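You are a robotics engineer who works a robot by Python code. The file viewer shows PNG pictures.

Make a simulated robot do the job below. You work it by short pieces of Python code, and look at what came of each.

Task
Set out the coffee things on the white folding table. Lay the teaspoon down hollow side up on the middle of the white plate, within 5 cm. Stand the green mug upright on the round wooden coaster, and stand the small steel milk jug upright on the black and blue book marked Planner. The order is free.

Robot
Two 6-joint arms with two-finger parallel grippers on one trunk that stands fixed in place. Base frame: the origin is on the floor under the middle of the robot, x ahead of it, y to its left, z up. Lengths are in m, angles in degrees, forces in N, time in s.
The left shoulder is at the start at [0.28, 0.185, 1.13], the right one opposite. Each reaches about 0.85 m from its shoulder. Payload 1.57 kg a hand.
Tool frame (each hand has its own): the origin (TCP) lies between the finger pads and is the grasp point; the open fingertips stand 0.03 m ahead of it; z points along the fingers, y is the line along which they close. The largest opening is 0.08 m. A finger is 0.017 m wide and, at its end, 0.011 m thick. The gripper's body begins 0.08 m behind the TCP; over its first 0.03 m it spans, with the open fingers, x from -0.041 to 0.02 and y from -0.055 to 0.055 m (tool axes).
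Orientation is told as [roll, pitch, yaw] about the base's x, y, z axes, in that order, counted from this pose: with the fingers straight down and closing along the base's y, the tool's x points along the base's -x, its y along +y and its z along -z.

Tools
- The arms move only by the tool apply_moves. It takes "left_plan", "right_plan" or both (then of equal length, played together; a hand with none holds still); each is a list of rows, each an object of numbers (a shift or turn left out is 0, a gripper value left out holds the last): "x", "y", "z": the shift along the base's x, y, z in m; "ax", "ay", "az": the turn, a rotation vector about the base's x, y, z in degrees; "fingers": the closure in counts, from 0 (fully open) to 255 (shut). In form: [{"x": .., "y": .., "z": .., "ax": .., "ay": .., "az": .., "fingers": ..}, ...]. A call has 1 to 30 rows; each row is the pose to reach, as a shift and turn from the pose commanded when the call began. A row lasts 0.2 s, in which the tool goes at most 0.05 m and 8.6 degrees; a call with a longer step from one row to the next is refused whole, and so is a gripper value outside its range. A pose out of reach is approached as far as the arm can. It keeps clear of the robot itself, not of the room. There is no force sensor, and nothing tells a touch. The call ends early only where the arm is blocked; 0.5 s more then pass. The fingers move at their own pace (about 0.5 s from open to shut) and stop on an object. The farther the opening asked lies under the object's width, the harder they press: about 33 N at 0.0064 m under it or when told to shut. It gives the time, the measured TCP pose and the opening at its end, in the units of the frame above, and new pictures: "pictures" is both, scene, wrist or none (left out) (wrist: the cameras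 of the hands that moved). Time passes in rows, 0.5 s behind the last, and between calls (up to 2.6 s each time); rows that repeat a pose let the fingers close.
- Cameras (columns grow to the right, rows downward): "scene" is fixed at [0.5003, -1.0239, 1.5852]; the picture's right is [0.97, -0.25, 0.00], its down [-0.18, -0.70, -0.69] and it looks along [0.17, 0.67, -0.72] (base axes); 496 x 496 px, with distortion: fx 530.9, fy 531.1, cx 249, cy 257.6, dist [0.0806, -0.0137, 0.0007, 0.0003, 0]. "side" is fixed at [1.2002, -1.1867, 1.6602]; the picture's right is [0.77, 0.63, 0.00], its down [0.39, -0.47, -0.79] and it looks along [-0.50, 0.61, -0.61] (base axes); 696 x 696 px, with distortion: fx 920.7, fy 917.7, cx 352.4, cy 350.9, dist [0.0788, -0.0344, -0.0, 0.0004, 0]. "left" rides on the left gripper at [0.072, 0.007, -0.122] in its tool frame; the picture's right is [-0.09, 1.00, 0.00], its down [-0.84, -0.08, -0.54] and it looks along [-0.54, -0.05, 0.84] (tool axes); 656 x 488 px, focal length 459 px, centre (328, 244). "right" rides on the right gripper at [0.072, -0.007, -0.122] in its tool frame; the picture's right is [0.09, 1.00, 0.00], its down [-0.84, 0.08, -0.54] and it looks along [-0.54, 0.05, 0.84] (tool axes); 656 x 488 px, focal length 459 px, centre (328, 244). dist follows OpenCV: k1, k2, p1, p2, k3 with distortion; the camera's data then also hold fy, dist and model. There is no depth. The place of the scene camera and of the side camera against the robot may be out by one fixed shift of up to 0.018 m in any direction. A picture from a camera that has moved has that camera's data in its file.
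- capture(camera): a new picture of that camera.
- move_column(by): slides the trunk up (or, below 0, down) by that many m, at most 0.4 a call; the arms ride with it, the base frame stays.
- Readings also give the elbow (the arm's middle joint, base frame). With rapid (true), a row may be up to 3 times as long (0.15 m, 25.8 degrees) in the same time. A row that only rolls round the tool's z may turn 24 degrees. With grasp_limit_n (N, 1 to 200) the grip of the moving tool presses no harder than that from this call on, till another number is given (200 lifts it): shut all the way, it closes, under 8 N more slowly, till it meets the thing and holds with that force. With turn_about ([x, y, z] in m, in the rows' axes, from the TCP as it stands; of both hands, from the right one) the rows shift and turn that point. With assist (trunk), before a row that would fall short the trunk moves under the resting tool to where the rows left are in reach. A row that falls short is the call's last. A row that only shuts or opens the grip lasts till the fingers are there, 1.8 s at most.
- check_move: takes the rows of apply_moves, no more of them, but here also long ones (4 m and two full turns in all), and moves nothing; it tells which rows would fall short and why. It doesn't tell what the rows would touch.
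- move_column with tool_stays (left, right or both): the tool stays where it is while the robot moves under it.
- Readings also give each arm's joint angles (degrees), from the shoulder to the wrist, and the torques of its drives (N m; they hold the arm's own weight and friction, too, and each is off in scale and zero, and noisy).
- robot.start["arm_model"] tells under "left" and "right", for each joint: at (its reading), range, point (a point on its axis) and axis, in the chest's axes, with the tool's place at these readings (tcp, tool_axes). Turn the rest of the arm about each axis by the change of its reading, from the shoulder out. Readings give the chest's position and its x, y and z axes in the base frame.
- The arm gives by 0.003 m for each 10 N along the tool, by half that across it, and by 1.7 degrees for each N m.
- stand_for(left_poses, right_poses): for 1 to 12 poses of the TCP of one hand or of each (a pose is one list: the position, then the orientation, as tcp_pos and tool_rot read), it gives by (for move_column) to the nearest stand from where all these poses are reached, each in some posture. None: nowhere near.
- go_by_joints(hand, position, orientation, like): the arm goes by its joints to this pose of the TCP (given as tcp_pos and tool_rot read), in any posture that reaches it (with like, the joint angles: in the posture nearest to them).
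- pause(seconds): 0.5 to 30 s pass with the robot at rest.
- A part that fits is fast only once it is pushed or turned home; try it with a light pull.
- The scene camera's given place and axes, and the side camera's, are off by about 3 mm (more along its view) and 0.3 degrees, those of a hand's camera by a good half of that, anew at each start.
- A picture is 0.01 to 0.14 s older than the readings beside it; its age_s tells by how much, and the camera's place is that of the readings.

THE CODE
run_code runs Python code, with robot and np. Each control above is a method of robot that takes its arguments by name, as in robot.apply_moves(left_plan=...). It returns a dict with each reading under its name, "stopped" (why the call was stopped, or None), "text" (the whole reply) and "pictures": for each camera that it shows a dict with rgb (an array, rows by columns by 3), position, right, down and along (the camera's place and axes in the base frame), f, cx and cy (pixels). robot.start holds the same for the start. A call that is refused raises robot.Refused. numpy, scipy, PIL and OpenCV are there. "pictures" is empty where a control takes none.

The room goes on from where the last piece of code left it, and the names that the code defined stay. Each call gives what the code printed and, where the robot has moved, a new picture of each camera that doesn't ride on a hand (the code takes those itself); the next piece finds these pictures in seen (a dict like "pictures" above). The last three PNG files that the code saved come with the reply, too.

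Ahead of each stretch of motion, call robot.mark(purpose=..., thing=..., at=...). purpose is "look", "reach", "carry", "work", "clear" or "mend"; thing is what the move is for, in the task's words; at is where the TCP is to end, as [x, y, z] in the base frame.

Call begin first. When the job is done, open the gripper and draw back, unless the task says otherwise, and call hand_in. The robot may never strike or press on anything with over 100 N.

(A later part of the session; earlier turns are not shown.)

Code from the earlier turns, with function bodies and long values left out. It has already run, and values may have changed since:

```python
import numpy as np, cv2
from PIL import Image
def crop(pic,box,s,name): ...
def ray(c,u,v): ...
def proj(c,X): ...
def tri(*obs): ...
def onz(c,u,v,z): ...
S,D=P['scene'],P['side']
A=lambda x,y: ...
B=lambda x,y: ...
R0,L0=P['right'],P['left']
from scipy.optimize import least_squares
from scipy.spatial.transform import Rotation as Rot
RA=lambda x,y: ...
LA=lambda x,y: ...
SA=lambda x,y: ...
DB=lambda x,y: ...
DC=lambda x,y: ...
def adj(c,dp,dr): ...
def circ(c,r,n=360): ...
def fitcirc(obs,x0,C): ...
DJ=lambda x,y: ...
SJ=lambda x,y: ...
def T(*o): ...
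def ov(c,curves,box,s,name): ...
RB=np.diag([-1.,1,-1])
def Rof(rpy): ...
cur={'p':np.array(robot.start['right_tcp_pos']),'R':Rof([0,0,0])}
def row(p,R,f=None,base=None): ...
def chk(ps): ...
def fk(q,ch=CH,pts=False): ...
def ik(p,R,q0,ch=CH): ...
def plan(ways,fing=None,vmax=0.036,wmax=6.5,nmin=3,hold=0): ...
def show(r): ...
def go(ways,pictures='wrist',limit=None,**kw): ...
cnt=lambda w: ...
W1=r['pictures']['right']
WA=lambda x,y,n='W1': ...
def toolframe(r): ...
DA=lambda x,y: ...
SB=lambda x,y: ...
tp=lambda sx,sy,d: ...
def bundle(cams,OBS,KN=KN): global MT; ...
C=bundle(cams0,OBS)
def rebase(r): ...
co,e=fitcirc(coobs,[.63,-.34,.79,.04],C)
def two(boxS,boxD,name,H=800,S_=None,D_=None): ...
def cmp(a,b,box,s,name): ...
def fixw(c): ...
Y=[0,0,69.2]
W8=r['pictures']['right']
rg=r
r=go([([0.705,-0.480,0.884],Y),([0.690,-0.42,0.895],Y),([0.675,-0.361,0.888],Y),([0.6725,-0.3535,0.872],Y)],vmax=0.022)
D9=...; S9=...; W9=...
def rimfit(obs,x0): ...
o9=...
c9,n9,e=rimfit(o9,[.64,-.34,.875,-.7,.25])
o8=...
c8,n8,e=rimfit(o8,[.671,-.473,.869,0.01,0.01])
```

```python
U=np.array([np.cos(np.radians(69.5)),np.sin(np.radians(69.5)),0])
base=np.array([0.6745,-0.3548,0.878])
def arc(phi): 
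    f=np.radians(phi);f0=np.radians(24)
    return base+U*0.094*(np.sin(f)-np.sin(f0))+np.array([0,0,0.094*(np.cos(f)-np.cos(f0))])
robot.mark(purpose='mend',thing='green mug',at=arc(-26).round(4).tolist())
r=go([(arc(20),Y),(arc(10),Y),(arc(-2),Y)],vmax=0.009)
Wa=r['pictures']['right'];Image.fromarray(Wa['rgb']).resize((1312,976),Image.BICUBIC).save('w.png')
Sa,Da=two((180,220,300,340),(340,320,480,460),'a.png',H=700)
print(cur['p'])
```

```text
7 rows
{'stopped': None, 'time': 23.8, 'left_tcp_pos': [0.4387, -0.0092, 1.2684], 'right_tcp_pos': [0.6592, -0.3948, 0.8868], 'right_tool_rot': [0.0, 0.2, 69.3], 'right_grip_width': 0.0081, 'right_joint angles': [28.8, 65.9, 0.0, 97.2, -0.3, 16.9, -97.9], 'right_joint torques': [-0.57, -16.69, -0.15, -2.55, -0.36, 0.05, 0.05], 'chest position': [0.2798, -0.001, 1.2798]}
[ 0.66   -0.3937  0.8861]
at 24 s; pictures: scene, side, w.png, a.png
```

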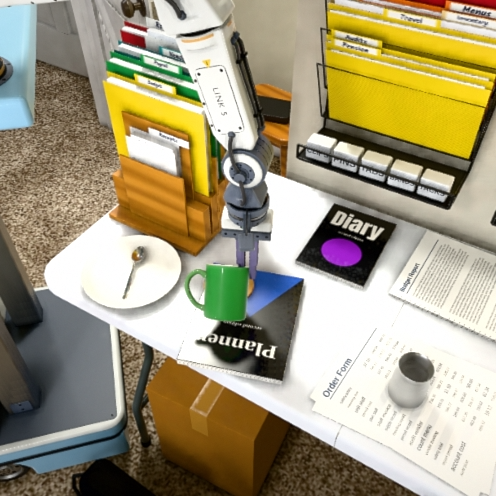

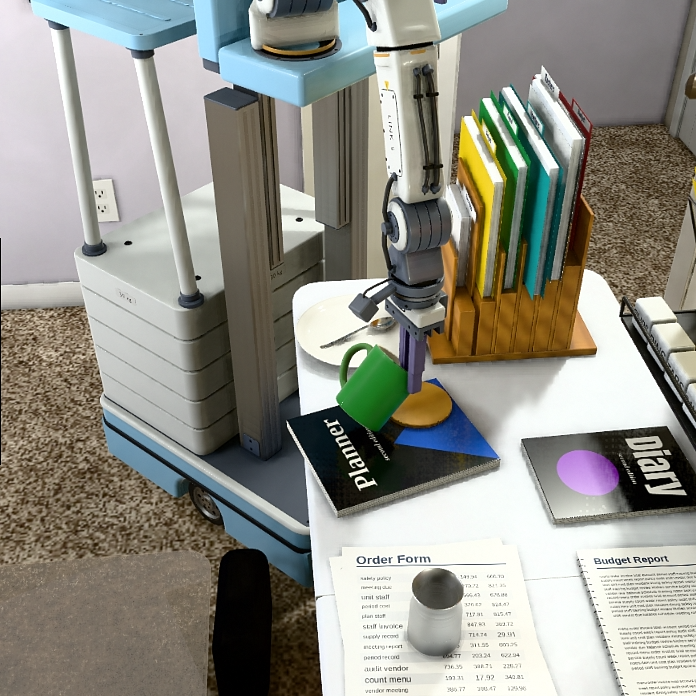

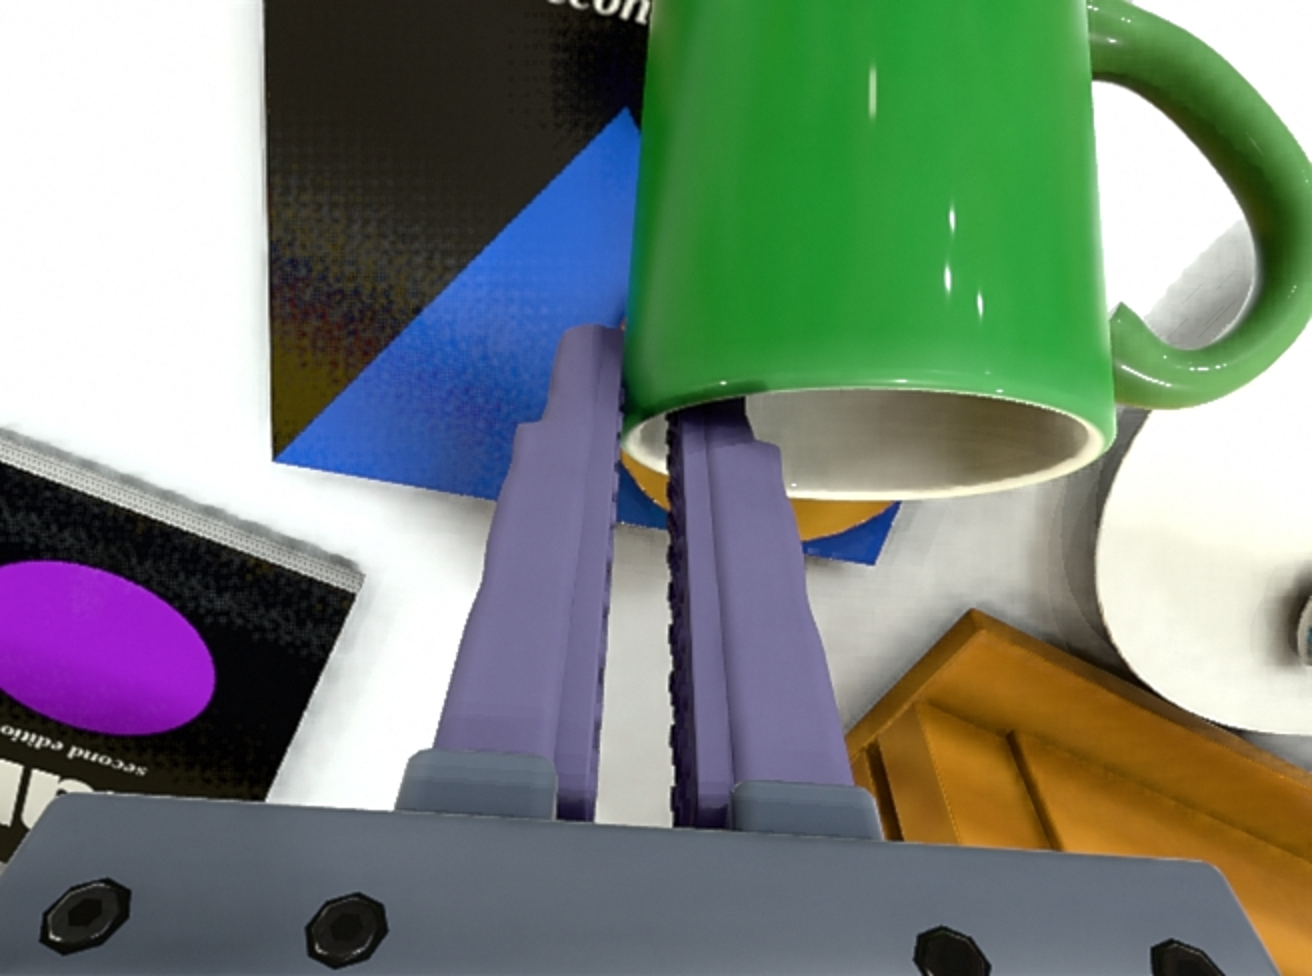

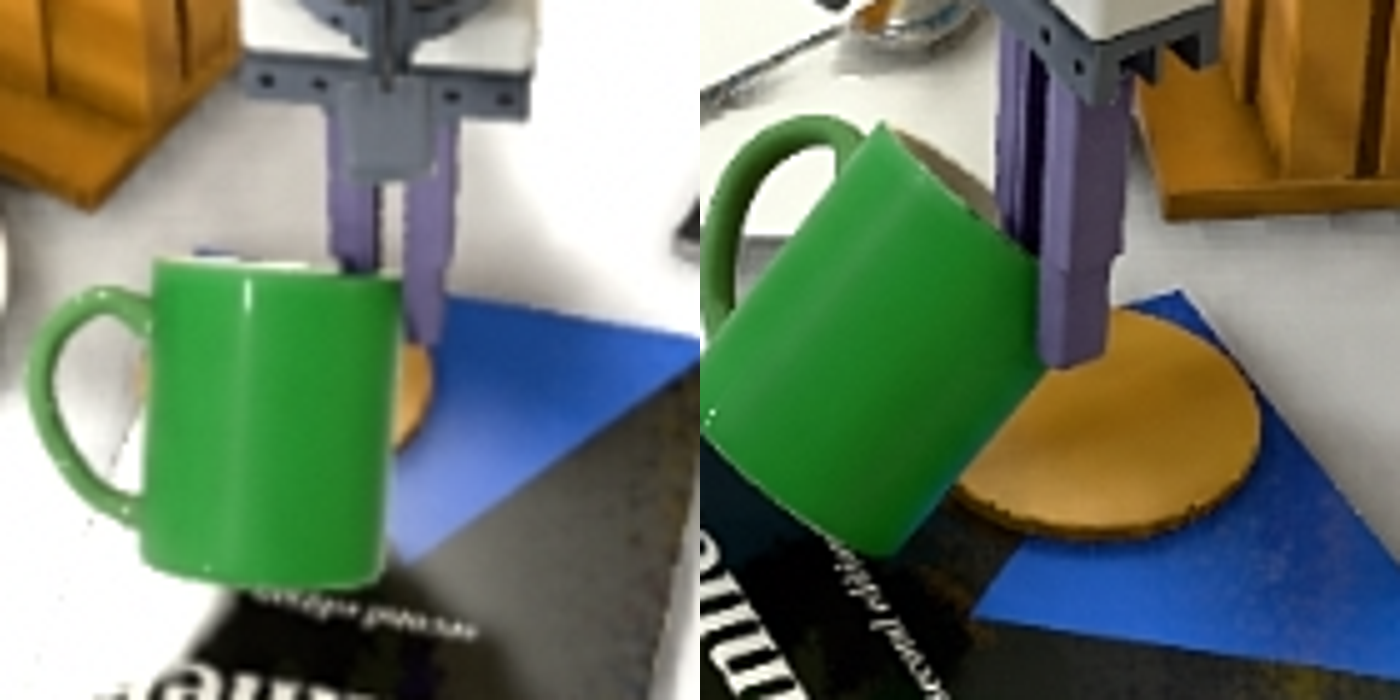

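```python
C['Wa']=fixw(Wa)
oa=[WA(x,y,'Wa') for x,y in[(630,436),(660,410),(760,391),(880,388),(1000,396),(1080,419),(1103,444),(1070,474),(980,493),(880,498),(800,494),(660,468)]]
ca,na,e=rimfit(oa,[.63,-.38,.875,-.7,.25]);print(ca,na,np.degrees(np.arccos(na[2])),e)
p,M=toolframe(r);ct=M.T@(ca-p);nt=M.T@na;print(ct,nt)
def mugcurves(c,n,H=.096):
    e1=np.cross(n,[0,1,0]);e1/=np.linalg.norm(e1);e2=np.cross(n,e1);t=np.linspace(0,2*np.pi,70)
    K=np.outer(np.cos(t),e1)+np.outer(np.sin(t),e2)
    return [c+.040*K,c-n*(H-.003)+.0385*K]
def wc(k,pic): c=dict(C[k]);c['rgb']=pic['rgb'];return c
a=ov(wc('S',Sa),mugcurves(ca,na),(175,245,265,335),8,None);b=ov(wc('D',Da),mugcurves(ca,na),(325,325,445,445),6,None)
Image.fromarray(np.hstack([a,b])).save('a.png')
CH2=np.array(r['chest position']);q=np.array(r['right_joint angles'])
bt=ct-nt*.096
for yaw in (69.2,55):
  qq=q.copy()
  for s in np.linspace(0,1,6):
    R=Rof([0,-46*s,69.2+(yaw-69.2)*s]);Mm=R.as_matrix()@RB
    b=(1-s)*(ca-na*.096)+s*np.array([.6376,-.3408,.787])
    pp=b-Mm@bt;qq,e=ik(pp,R,qq,CH2);print(yaw,round(s,1),pp,np.round(qq),round(e,4))
```

```text
[ 0.6299 -0.3785  0.8766] [0.2569 0.6755 0.6911] 46.27907022426044 [0.3 0.8 0.3 0.9 0.6 0.5 0.3 0.4 0.3 0.1 0.5 0.4]
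[-0.005   0.0332  0.0101] [-0.7203 -0.0015 -0.6937]
69.2 0.0 [ 0.6592 -0.3951  0.887 ] [ 29.  66.   0.  97.   0.  17. -98.] 0.0
69.2 0.2 [ 0.661  -0.3869  0.8916] [  32.   66.    0.   96.   25.   21. -126.] 0.0
69.2 0.4 [ 0.6624 -0.3798  0.894 ] [  36.   67.    0.   94.   39.   29. -141.] 0.0
69.2 0.6 [ 0.6634 -0.3737  0.894 ] [  39.   70.    0.   91.   46.   38. -150.] 0.0
69.2 0.8 [ 0.6642 -0.3681  0.8915] [  42.   74.    0.   86.   50.   47. -155.] 0.0
69.2 1.0 [ 0.665  -0.3625  0.8865] [  45.   80.    0.   80.   52.   57. -158.] 0.0
55 0.0 [ 0.6592 -0.3951  0.887 ] [ 29.  66.   0.  97.   0.  17. -98.] 0.0
55 0.2 [ 0.6627 -0.3894  0.8916] [  33.   66.    0.   96.   26.   21. -123.] 0.0
55 0.4 [ 0.6644 -0.3843  0.894 ] [  37.   67.    0.   95.   42.   28. -139.] 0.0
55 0.6 [ 0.6642 -0.3795  0.894 ] [  40.   69.    0.   94.   53.   35. -150.] 0.0
55 0.8 [ 0.6622 -0.3744  0.8915] [  44.   73.    0.   92.   61.   42. -158.] 0.0
55 1.0 [ 0.6588 -0.3686  0.8865] [  48.   77.    0.   91.   66.   50. -164.] 0.0
at 24 s; pictures: a.png
```

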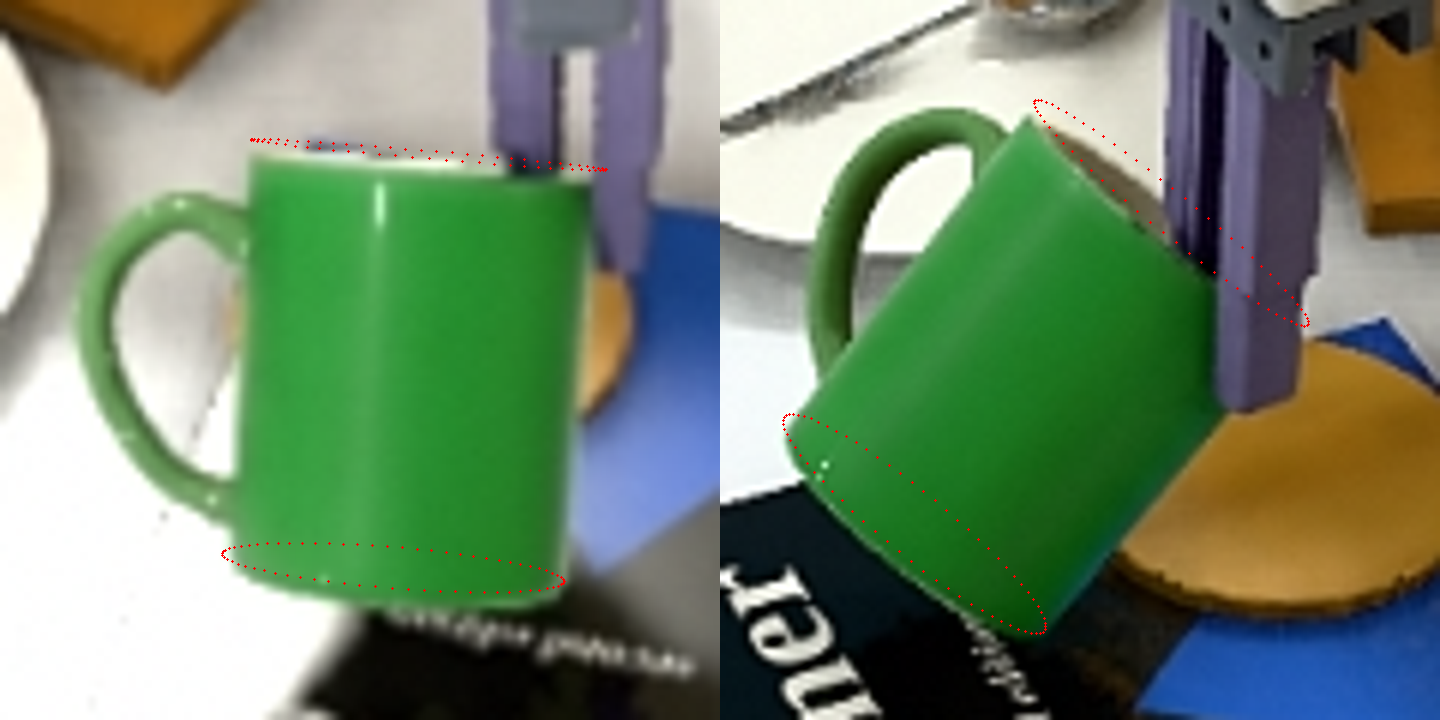

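```python
ways=[]
for s in (0.15,0.4,0.7,1.0):
    e=[0,-46.2*s,69.2];Mm=Rof(e).as_matrix()@RB
    b=(1-s)*(ca-na*.096)+s*np.array([.6376,-.3408,.793])+np.array([0,0,0.009*np.sin(np.pi*s**.6)])
    ways.append((b-Mm@bt,e))
print(ways)
robot.mark(purpose='mend',thing='green mug',at=ways[-1][0].round(4).tolist())
r=go(ways,vmax=0.015,wmax=4.0)
if r:
    Wb=r['pictures']['right'];Image.fromarray(Wb['rgb']).resize((1312,976),Image.BICUBIC).save('w.png')
    Sb,Db=two((180,200,300,320),(360,300,500,440),'a.png',H=700)
```

```text
[(array([ 0.6606, -0.3889,  0.8992]), [0, -6.930000000000001, 69.2]), (array([ 0.6623, -0.38  ,  0.9052]), [0, -18.48, 69.2]), (array([ 0.6637, -0.3711,  0.9025]), [0, -32.34, 69.2]), (array([ 0.6649, -0.3629,  0.8924]), [0, -46.2, 69.2])]
14 rows
{'stopped': None, 'time': 27.2, 'left_tcp_pos': [0.4387, -0.0093, 1.2682], 'right_tcp_pos': [0.6632, -0.3628, 0.8936], 'right_tool_rot': [-0.1, -46.0, 69.4], 'right_grip_width': 0.0081, 'right_joint angles': [45.3, 78.7, 0.0, 80.9, 51.4, 56.9, -157.7], 'right_joint torques': [-0.26, -18.33, -0.06, -1.94, 0.17, 0.99, 0.06], 'chest position': [0.2798, -0.001, 1.2798]}
at 27 s; pictures: scene, side, w.png, a.png
```

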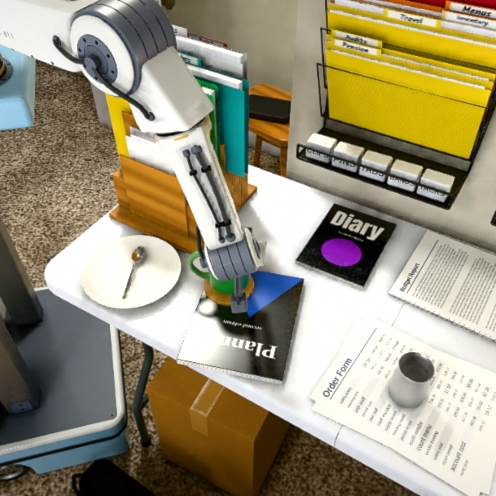

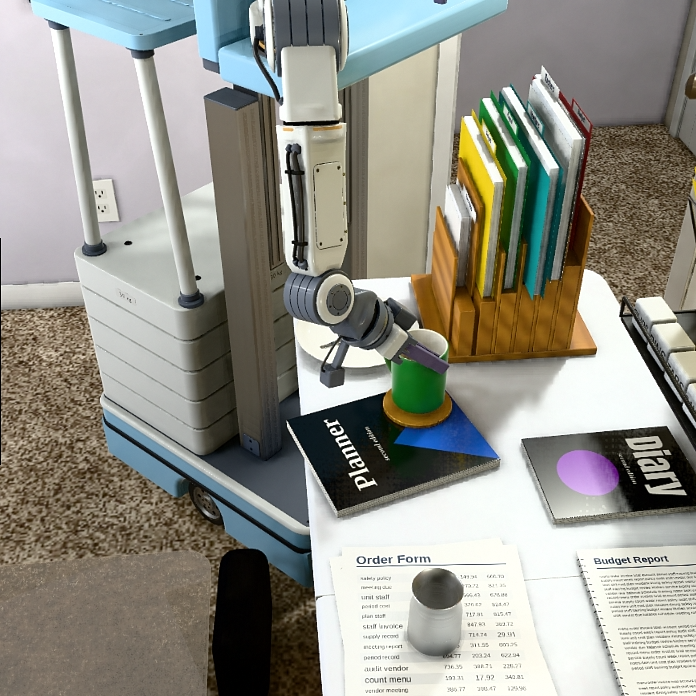

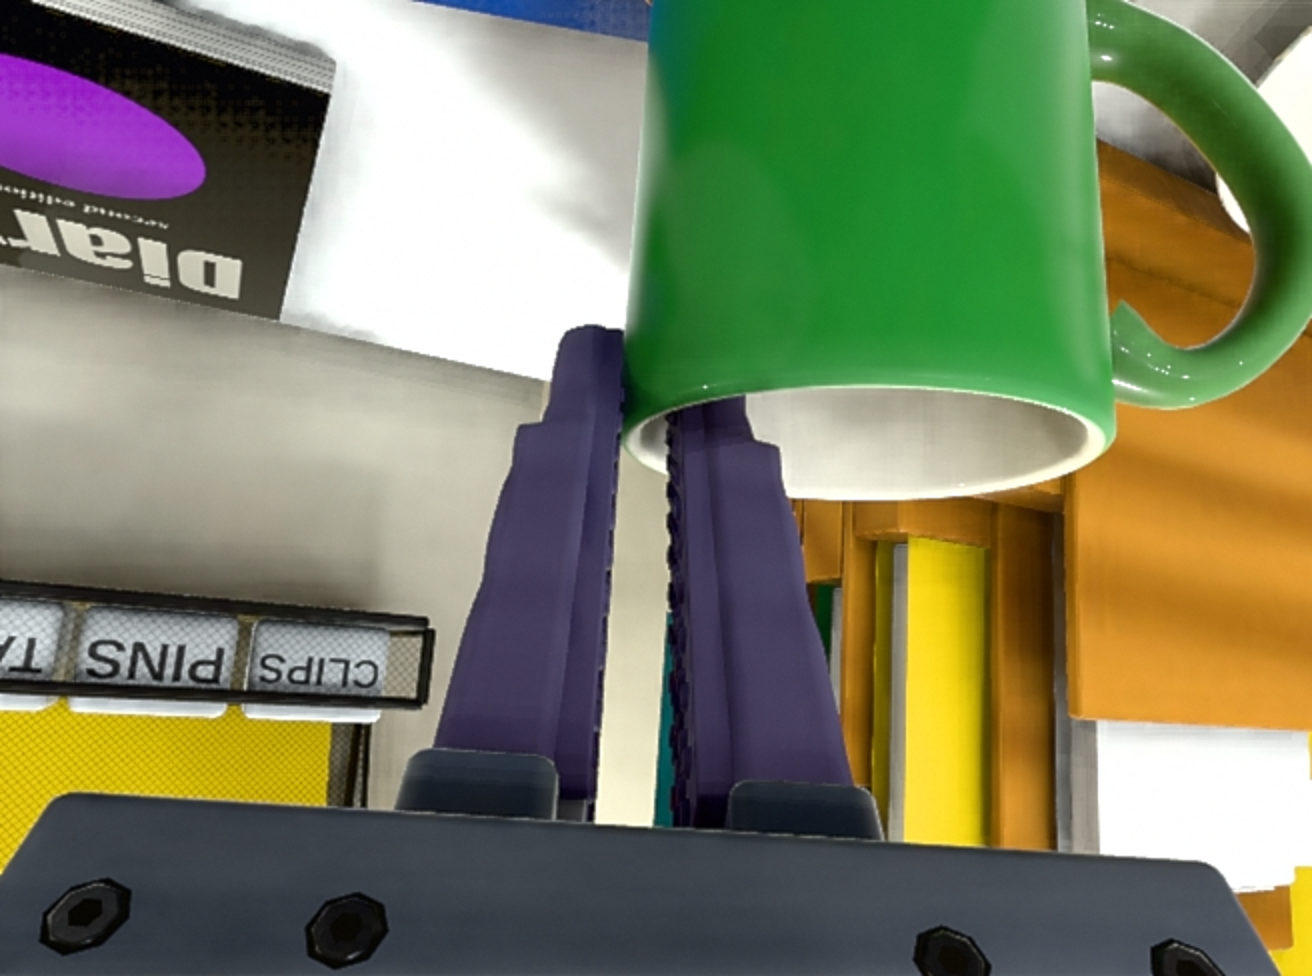

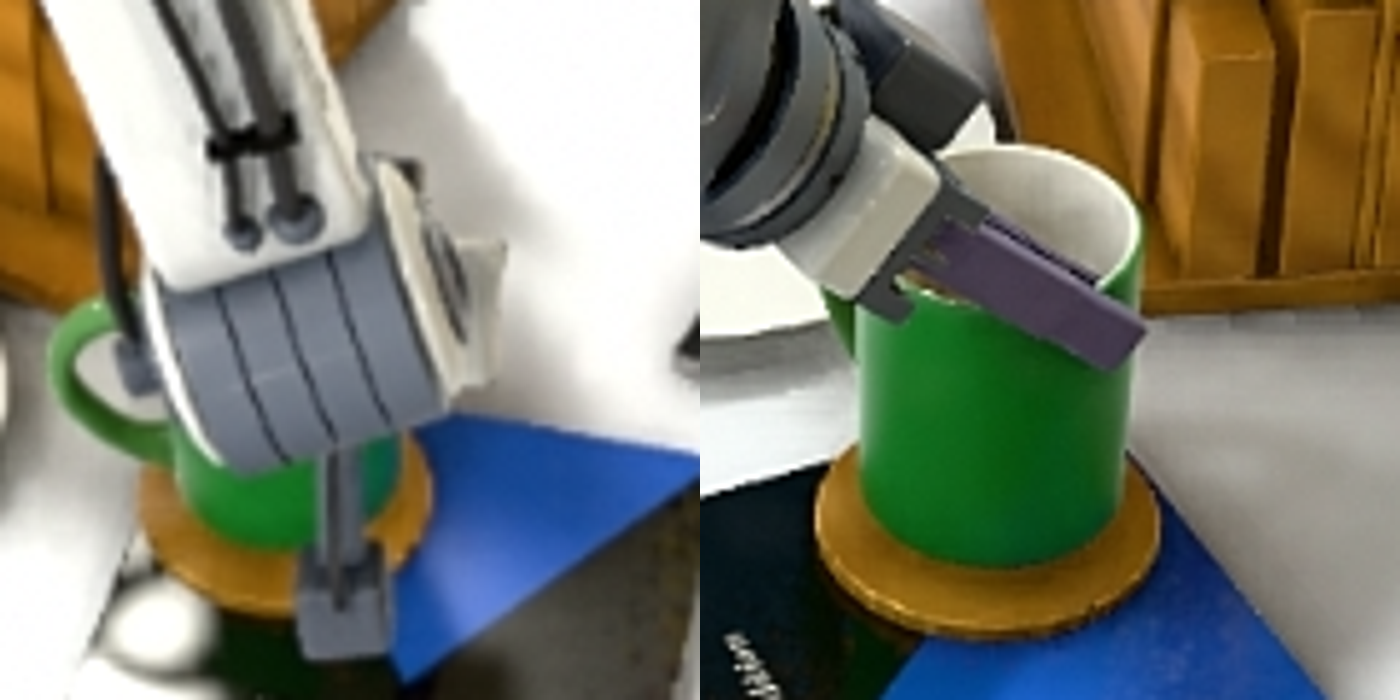

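```python
C['Wb']=fixw(Wb)
ob=[WA(x,y,'Wb') for x,y in[(630,436),(660,410),(760,390),(880,387),(1000,395),(1080,418),(1103,443),(1070,474),(980,493),(880,498),(800,494),(660,468)]]
DD=lambda x,y:('D',360+(x-700)/5-.5,300+y/5-.5)
od=[DD(*q) for q in[(1020,147),(960,152),(1090,165),(1130,198),(1140,232),(1120,268),(935,293)]]
for oo in (ob,ob+od+od):
    cb,nb,e=rimfit(oo,[.637,-.34,.887,0.01,.01]);print(cb,nb,e)
a=ov(wc('S',Sb),mugcurves(cb,nb)+[circ(co[:3],.05,70)],(180,225,270,315),8,None);b=ov(wc('D',Db),mugcurves(cb,nb)+[circ(co[:3],.05,70)],(360,315,480,435),6,None)
c0=np.array([.672,-.472,.8685]);d=ov(wc('D',D),mugcurves(c0,np.array([0,0,1.])),(330,378,450,498),6,None)
Image.fromarray(np.hstack([a,b,d])).save('a.png')
```

```text
[ 0.6367 -0.3411  0.8872] [ 0.0028 -0.      1.    ] [0.2 0.6 0.2 0.9 0.6 0.6 0.3 0.6 0.3 0.1 0.6 0.4]
[ 0.6367 -0.3431  0.8877] [-0.0005  0.0085  1.    ] [2.1 0.4 0.2 0.6 0.6 0.1 1.4 1.  1.  0.6 0.2 0.3 1.7 2.6 0.9 0.4 0.1 0.  0.1 1.7 2.6 0.9 0.4 0.1 0.  0.1]
at 27 s; pictures: none, as the robot has not moved
```

View /workdir/runs/start0/a.png

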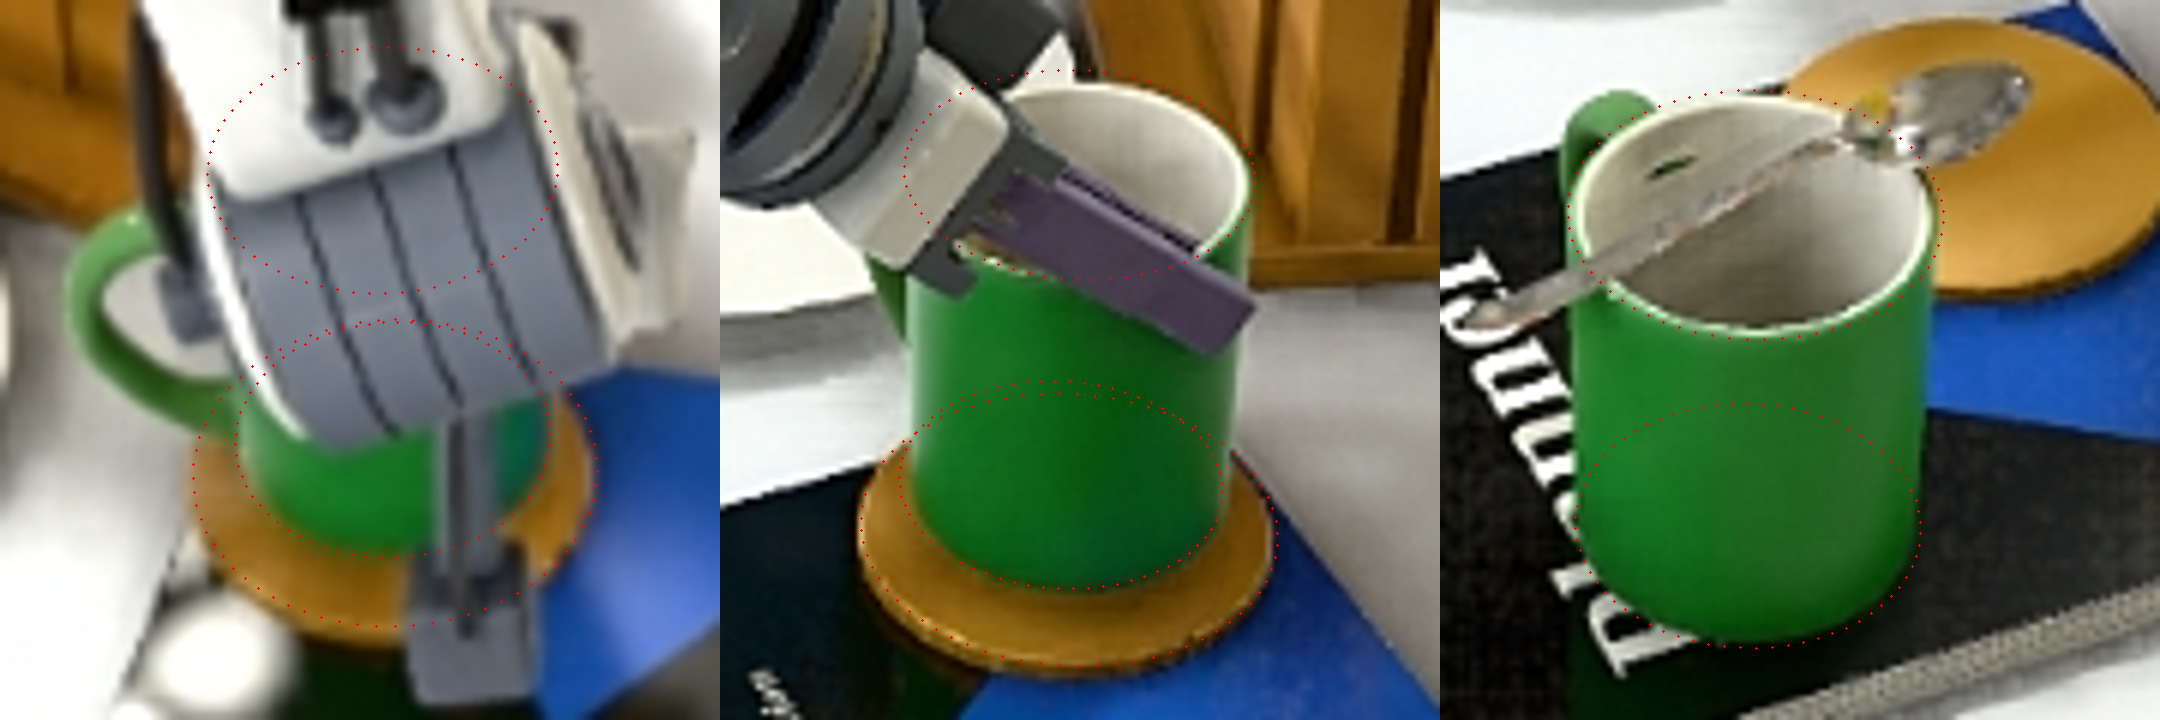

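```python
E=[0,-46.2,69.2]
robot.mark(purpose='carry',thing='green mug',at=[0.6652,-0.3625,0.8795])
r=go([([0.6652,-0.3625,0.8795],E)],vmax=0.006)
Wc=r['pictures']['right'];cmp(Wb,Wc,(280,0,656,280),2,'w.png')
Sc,Dc=two((180,200,300,320),(360,300,500,440),'a.png',H=700)
```

```text
4 rows
{'stopped': None, 'time': 28.2, 'left_tcp_pos': [0.4386, -0.0092, 1.2684], 'right_tcp_pos': [0.6655, -0.3639, 0.8821], 'right_tool_rot': [0.5, -46.0, 69.1], 'right_grip_width': 0.0081, 'right_joint angles': [45.1, 80.4, 0.0, 79.0, 51.2, 57.0, -157.2], 'right_joint torques': [-0.23, -15.27, -0.2, -1.75, -0.4, 0.38, -0.02], 'chest position': [0.2797, -0.001, 1.2799]}
at 28 s; pictures: scene, side, w.png, a.png
```

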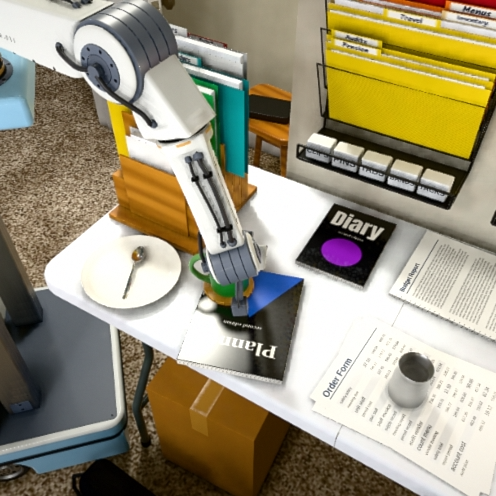

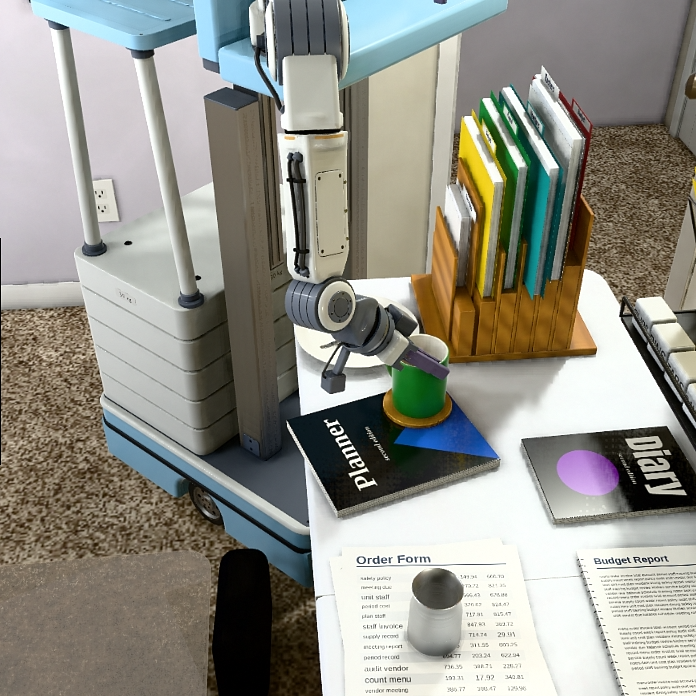

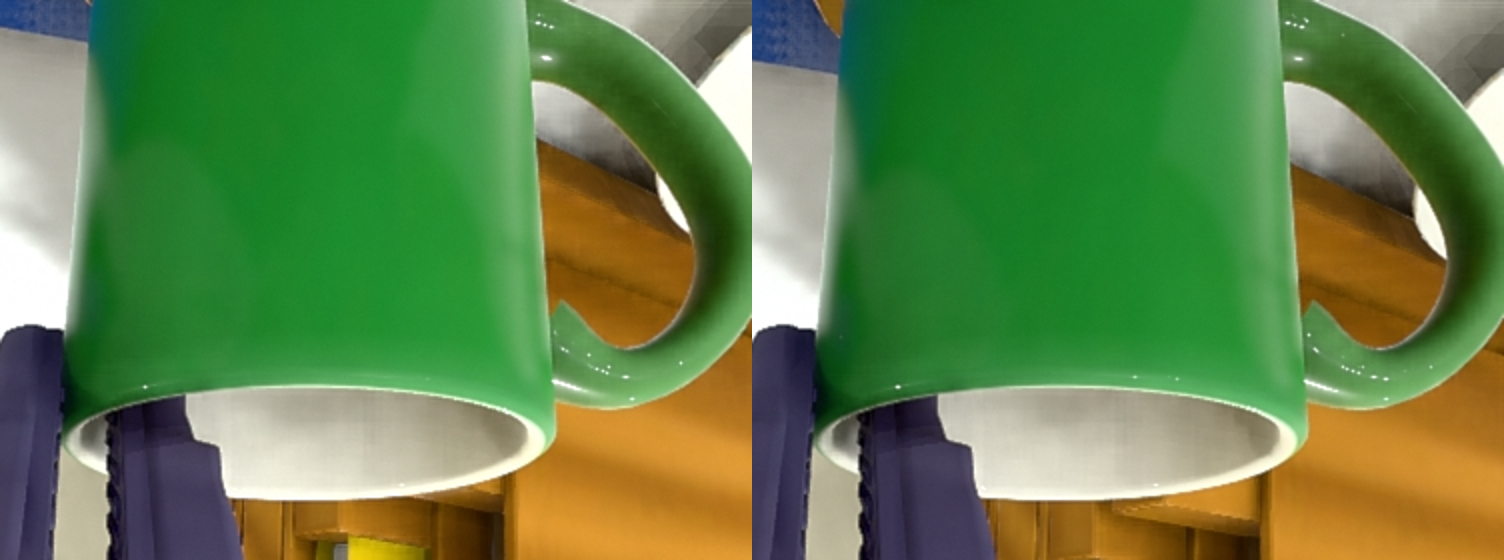

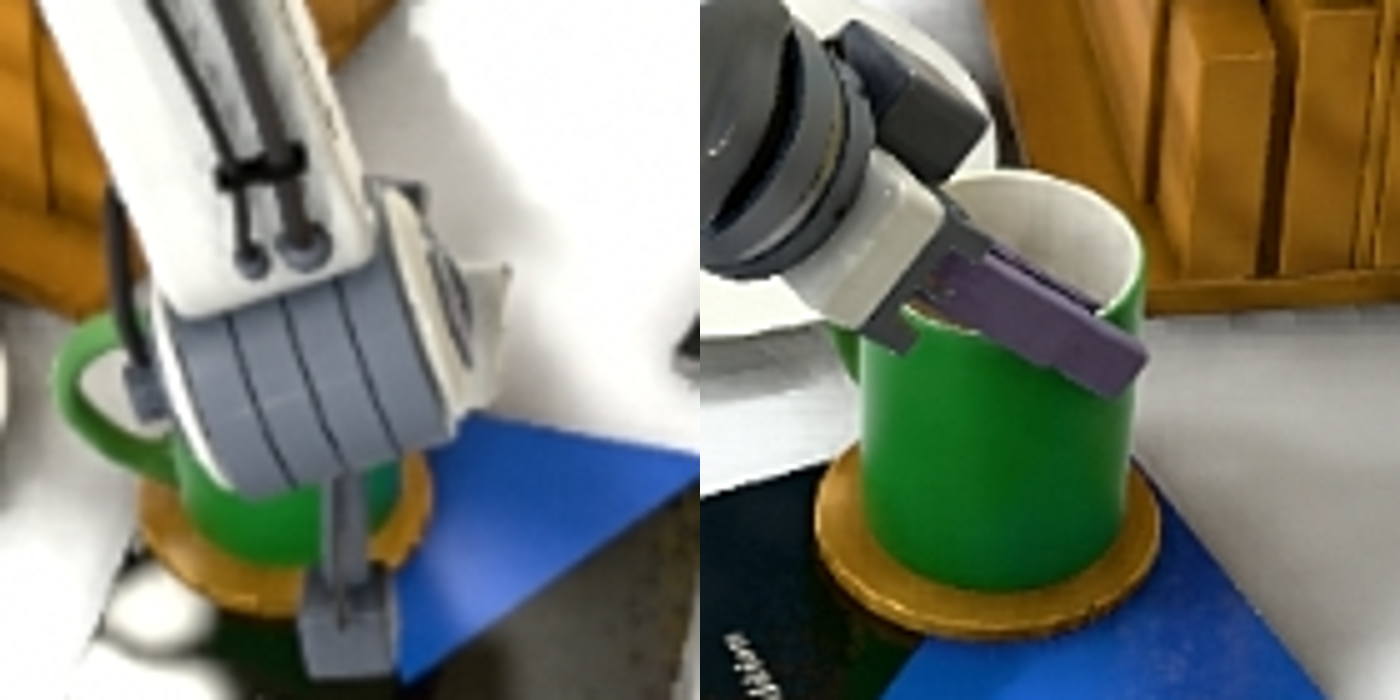

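```python
robot.mark(purpose='clear',thing='green mug',at=[0.66,-0.385,0.935])
r=robot.apply_moves(right_plan=[{'fingers':int(cnt(0.026))}],grasp_limit_n=200,pictures='wrist');show(r)
Wd=r['pictures']['right'];cmp(Wc,Wd,(230,0,656,280),1.6,'w.png')
Sd,Dd=two((180,200,300,320),(360,300,500,440),'a.png',H=700)
jugobs=[DJ(*p) for p in[(260,280),(380,189),(520,300),(400,400),(300,365),(480,375),(300,212)]]+[SJ(*p) for p in[(308,265),(420,175),(597,320),(490,420),(360,370),(560,390),(350,200)]]
jug,e=fitcirc(jugobs,[.87,-.64,.85,.03],C);print(jug,e)
```

```text
{'stopped': None, 'time': 28.7, 'left_tcp_pos': [0.4385, -0.0092, 1.2682], 'right_tcp_pos': [0.6642, -0.363, 0.8799], 'right_tool_rot': [-0.2, -46.2, 69.3], 'right_grip_width': 0.0258, 'right_joint angles': [45.2, 80.7, 0.0, 79.2, 51.7, 56.7, -158.2], 'right_joint torques': [0.21, -16.7, -0.15, -1.73, 0.04, 0.48, -0.03], 'chest position': [0.2797, -0.001, 1.2798]}
[ 0.8749 -0.6375  0.8461  0.0274] [ 0.3 -0.   0.3  0.2  0.3  0.   0.2  0.   0.4  0.1  0.2 -0.1 -1.1 -0.9]
at 29 s; pictures: scene, side, w.png, a.png
```

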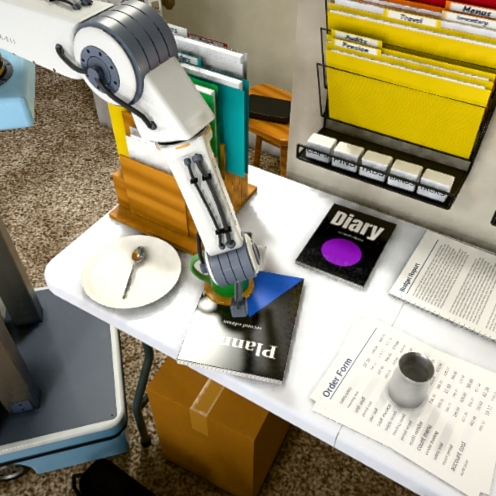

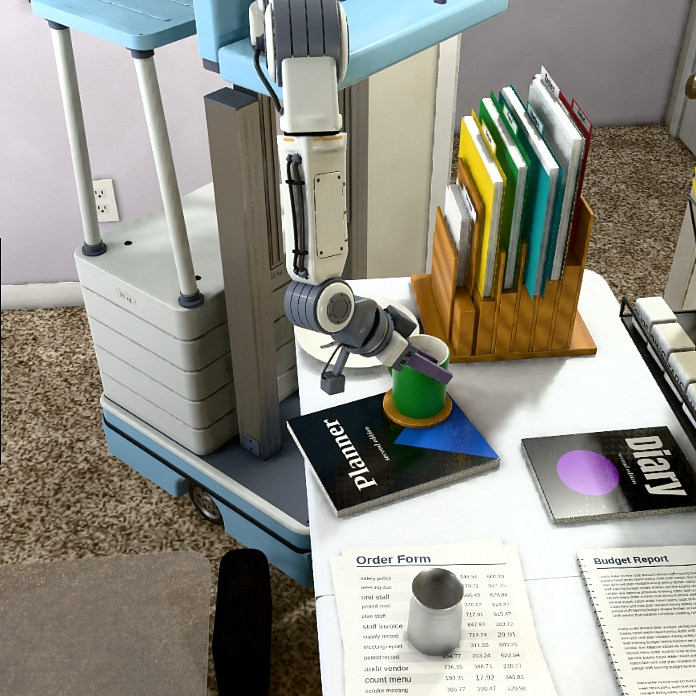

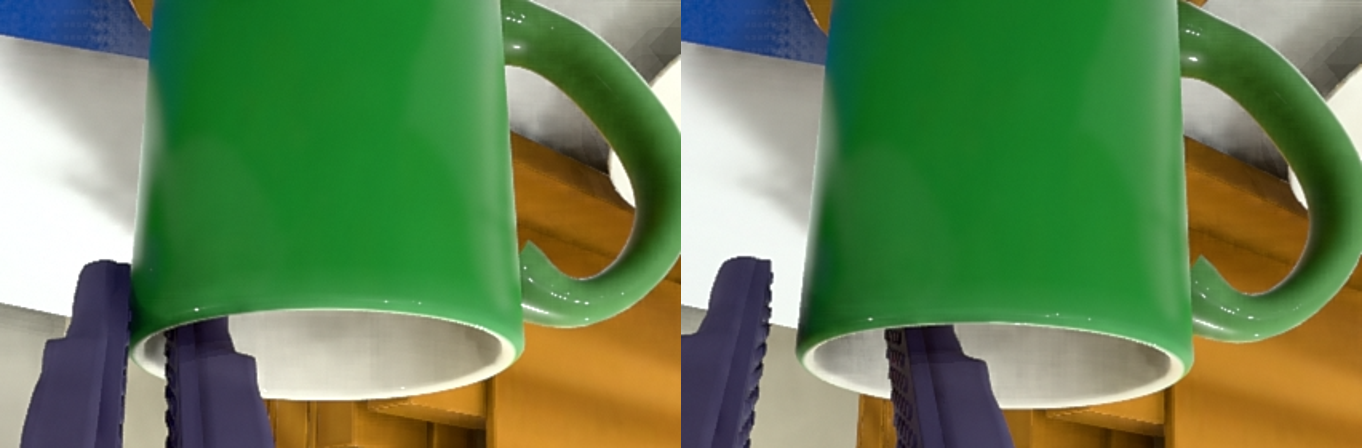

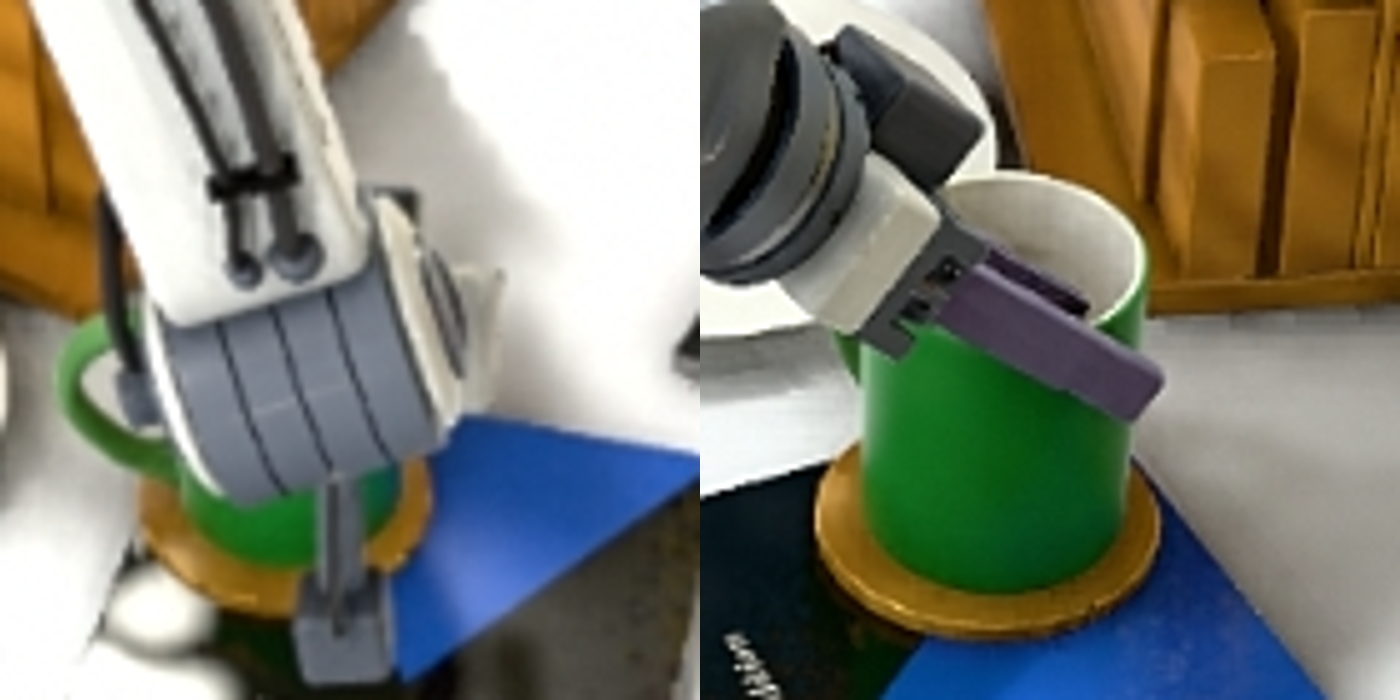

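```python
SH=np.array([0.2798,-0.1855])
JY=float(np.degrees(np.arctan2(jug[1]-SH[1],jug[0]-SH[0])));TJ=55
EJ=[0,-TJ,JY];zj=(Rof(EJ).as_matrix()@RB)[:,2]
G=np.array([jug[0],jug[1],0.801]);PRE=G-0.085*zj;print(JY,PRE)
CH2=np.array(r['chest position']);q=np.array(r['right_joint angles'])
qa,_=ik(np.array([0.661,-0.378,0.925]),Rof(E),q,CH2)
qe,_=ik(PRE+[0,0,.15],Rof(EJ),[37,68,0,84,0,-27,0],CH2);print(qa,qe)
def sm(x): x=np.clip(x,0,1);return x*x*(3-2*x)
path=[(np.array([0.6647,-0.3645,0.889]),Rof(E)),(np.array([0.663,-0.371,0.907]),Rof(E))]
N=21
v=np.minimum(1,np.minimum(np.arange(N)+1.0,N-np.arange(N)-.5)/2.5);uu=np.r_[0,np.cumsum(v)/v.sum()]
for u in uu:
    qq=qa+(qe-qa)*u
    qq[4]=qa[4]*(1-sm(u/0.62))+qe[4]*sm(u/0.62)
    qq[6]=(qa[4]+qa[6])*(1-u)+(qe[4]+qe[6])*u-qq[4]
    pp,MM=fk(qq,CH2);path.append((pp,Rot.from_matrix(MM@RB)))
prev=(cur['p'],cur['R']);rows=[]
for i,(pp,RR) in enumerate(path):
    print(i,pp,RR.as_euler('xyz',degrees=True).round(1),round(np.linalg.norm(pp-prev[0]),3),round(np.degrees((RR*prev[1].inv()).magnitude()),1));prev=(pp,RR)
    rows.append(row(pp,RR,cnt(0.026)*(1-np.clip((i-6)/8,0,1))))
print(robot.check_move(right_plan=rows)['text'])
```

```text
-37.21710883584793 [ 0.8194 -0.5954  0.8498]
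[  46.7319   74.2218    0.       82.8054   49.1684   59.0719 -155.8408] [ 37.16    68.864    0.      81.7593   0.0939 -25.6156  -0.0541]
0 [ 0.6647 -0.3645  0.889 ] [  0.  -46.2  69.2] 0.01 0.0
1 [ 0.663 -0.371  0.907] [  0.  -46.2  69.2] 0.019 0.0
2 [ 0.661 -0.378  0.925] [ -0.  -46.2  69.2] 0.019 0.0
3 [ 0.6628 -0.3825  0.9211] [  1.5 -44.4  66.3] 0.006 2.8
4 [ 0.6638 -0.3918  0.9131] [  4.7 -40.5  60.3] 0.012 6.0
5 [ 0.6612 -0.4044  0.903 ] [  8.3 -34.6  53.3] 0.016 8.1
6 [ 0.6562 -0.4188  0.8936] [ 10.6 -28.1  47. ] 0.018 8.5
7 [ 0.6509 -0.4352  0.8856] [ 11.3 -21.4  41.2] 0.019 8.7
8 [ 0.6471 -0.4533  0.8798] [ 10.1 -15.1  35.7] 0.019 8.6
9 [ 0.6461 -0.4724  0.8764] [  7.3 -10.   30.2] 0.019 8.4
10 [ 0.6489 -0.4916  0.8755] [ 3.4 -6.7 24.6] 0.019 8.0
11 [ 0.6558 -0.5096  0.8772] [-1.2 -5.4 19. ] 0.019 7.7
12 [ 0.6666 -0.5255  0.8811] [-5.6 -6.2 13.6] 0.02 7.4
13 [ 0.6806 -0.5388  0.8868] [-9.4 -8.7  8.6] 0.02 7.1
14 [ 0.6968 -0.5494  0.8943] [-12.3 -12.7   4.1] 0.021 7.0
15 [ 0.7141 -0.5581  0.9033] [-14.3 -17.4  -0.2] 0.021 7.0
16 [ 0.7312 -0.566   0.9137] [-15.4 -22.7  -4.4] 0.022 7.0
17 [ 0.7479 -0.5731  0.9256] [-15.8 -28.2  -8.7] 0.022 7.1
18 [ 0.7641 -0.5794  0.9388] [-15.2 -33.9 -13.1] 0.022 7.1
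19 [ 0.7797 -0.5849  0.9533] [-13.5 -39.7 -18. ] 0.022 7.1
20 [ 0.7947 -0.5895  0.9689] [-10.4 -45.4 -23.6] 0.022 7.1
21 [ 0.8088 -0.5931  0.9856] [ -5.6 -50.9 -30.5] 0.022 7.1
22 [ 0.8168 -0.5949  0.9962] [ -1.5 -54.  -35.4] 0.013 4.3
23 [ 0.8194 -0.5954  0.9998] [  0.  -55.  -37.2] 0.004 1.4
every row is in reach
at 29 s; pictures: scene, side
```

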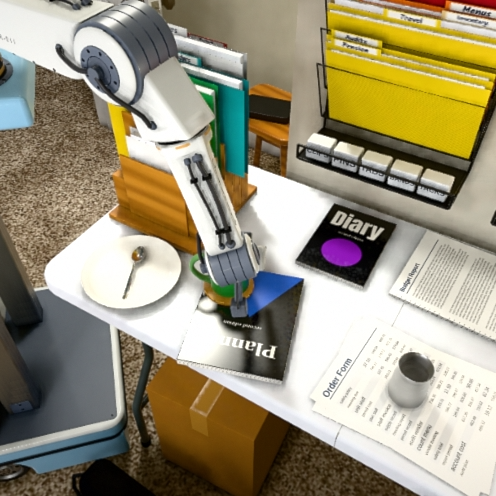

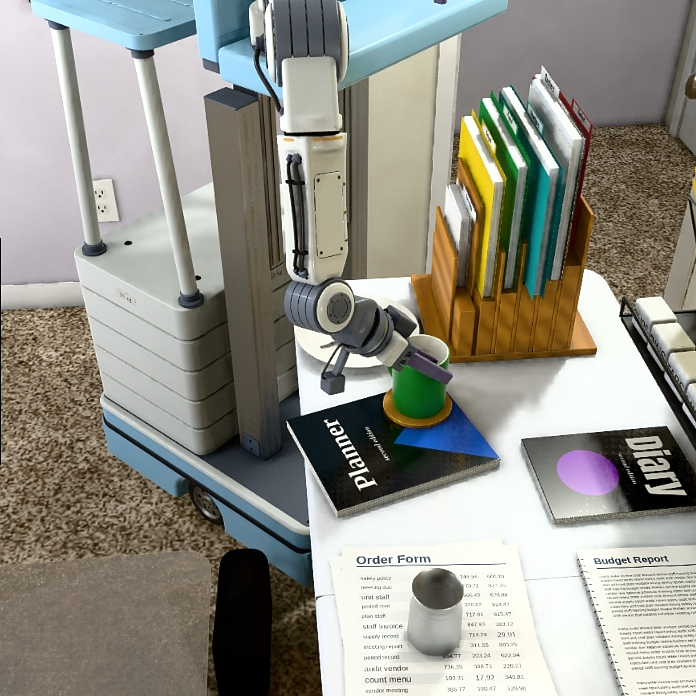

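```python
azf=lambda p:np.degrees(np.arctan2(p[1]-SH[1],p[0]-SH[0]))
Rz=lambda a:Rot.from_euler('z',a,degrees=True)
pa=np.array([0.662,-0.377,0.925]);pe=PRE+[0,0,.15]
e0=(Rz(-azf(pa))*Rof(E)).as_euler('YXZ',degrees=True);print(e0)
path=[(np.array([0.6647,-0.3645,0.889]),Rof(E)),(np.array([0.663,-0.370,0.907]),Rof(E)),(pa,Rof(E))]
N=17
v=np.minimum(1,np.minimum(np.arange(N)+1.5,N-np.arange(N)-.5)/2.5);uu=np.cumsum(v)/v.sum()
for u in uu:
    pp=pa+(pe-pa)*u;pp[2]=pa[2]+(pe[2]-pa[2])*(1-(1-u)**2)
    tan=e0[1]*np.clip(1-u/0.62,0,1)**1.3
    rad=e0[0]+(-TJ-e0[0])*u**1.5
    spin=e0[2]*(1-u)
    path.append((pp,Rz(azf(pp))*Rot.from_euler('YXZ',[rad,tan,spin],degrees=True)))
prev=(cur['p'],cur['R']);rows=[];qq=q.copy()
for i,(pp,RR) in enumerate(path):
    qq,_=ik(pp,RR,qq,CH2)
    print(i,pp,qq.round(0),round(np.linalg.norm(pp-prev[0]),3),round(np.degrees((RR*prev[1].inv()).magnitude()),1));prev=(pp,RR)
    rows.append(row(pp,RR,cnt(0.026)*(1-np.clip((i-6)/8,0,1))))
try: print(robot.check_move(right_plan=rows)['text'])
except Exception as ex: print(ex)
```

```text
[ 6.029  45.8936 98.3675]
0 [ 0.6647 -0.3645  0.889 ] [  45.   79.    0.   80.   51.   57. -158.] 0.01 0.0
1 [ 0.663 -0.37   0.907] [  46.   77.    0.   82.   51.   58. -157.] 0.019 0.0
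2 [ 0.662 -0.377  0.925] [  47.   74.    0.   83.   49.   59. -156.] 0.019 0.0
3 [ 0.6681 -0.3855  0.9307] [  46.   72.    0.   83.   48.   56. -149.] 0.012 5.4
4 [ 0.6784 -0.3997  0.9397] [  44.   69.    0.   84.   45.   52. -139.] 0.02 8.8
5 [ 0.6886 -0.4139  0.9481] [  43.   66.    0.   85.   42.   47. -129.] 0.019 8.6
6 [ 0.6988 -0.428   0.9559] [  41.   64.    0.   85.   38.   42. -118.] 0.019 8.6
7 [ 0.709  -0.4422  0.963 ] [  40.   62.    0.   86.   35.   36. -108.] 0.019 8.6
8 [ 0.7193 -0.4564  0.9695] [ 38.  60.   0.  87.  31.  31. -96.] 0.019 8.7
9 [ 0.7295 -0.4706  0.9753] [ 37.  59.   0.  87.  26.  25. -84.] 0.018 8.7
10 [ 0.7397 -0.4848  0.9806] [ 36.  59.   0.  87.  19.  20. -71.] 0.018 8.8
11 [ 0.7499 -0.4989  0.9852] [ 35.  59.   0.  88.  11.  14. -55.] 0.018 8.8
12 [ 0.7601 -0.5131  0.9892] [ 34.  59.   0.  88.  -0.   9. -37.] 0.018 8.6
13 [ 0.7704 -0.5273  0.9925] [ 35.  60.   0.  88.  -0.   4. -30.] 0.018 8.4
14 [ 0.7806 -0.5415  0.9952] [ 35.  61.   0.  87.   1.  -2. -25.] 0.018 8.5
15 [ 0.7908 -0.5557  0.9973] [ 36.  62.   0.  87.   0.  -8. -18.] 0.018 8.6
16 [ 0.801  -0.5698  0.9987] [ 36.  64.   0.  85.   0. -14. -12.] 0.018 8.7
17 [ 0.8113 -0.584   0.9996] [ 37.  66.   0.  84.   0. -21.  -5.] 0.018 8.8
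18 [ 0.8174 -0.5925  0.9997] [ 37.  68.   0.  82.   0. -24.  -1.] 0.01 5.3
19 [ 0.8194 -0.5954  0.9998] [ 37.  69.   0.  82.   0. -26.  -0.] 0.003 1.8
every row is in reach
at 29 s; pictures: scene, side
```

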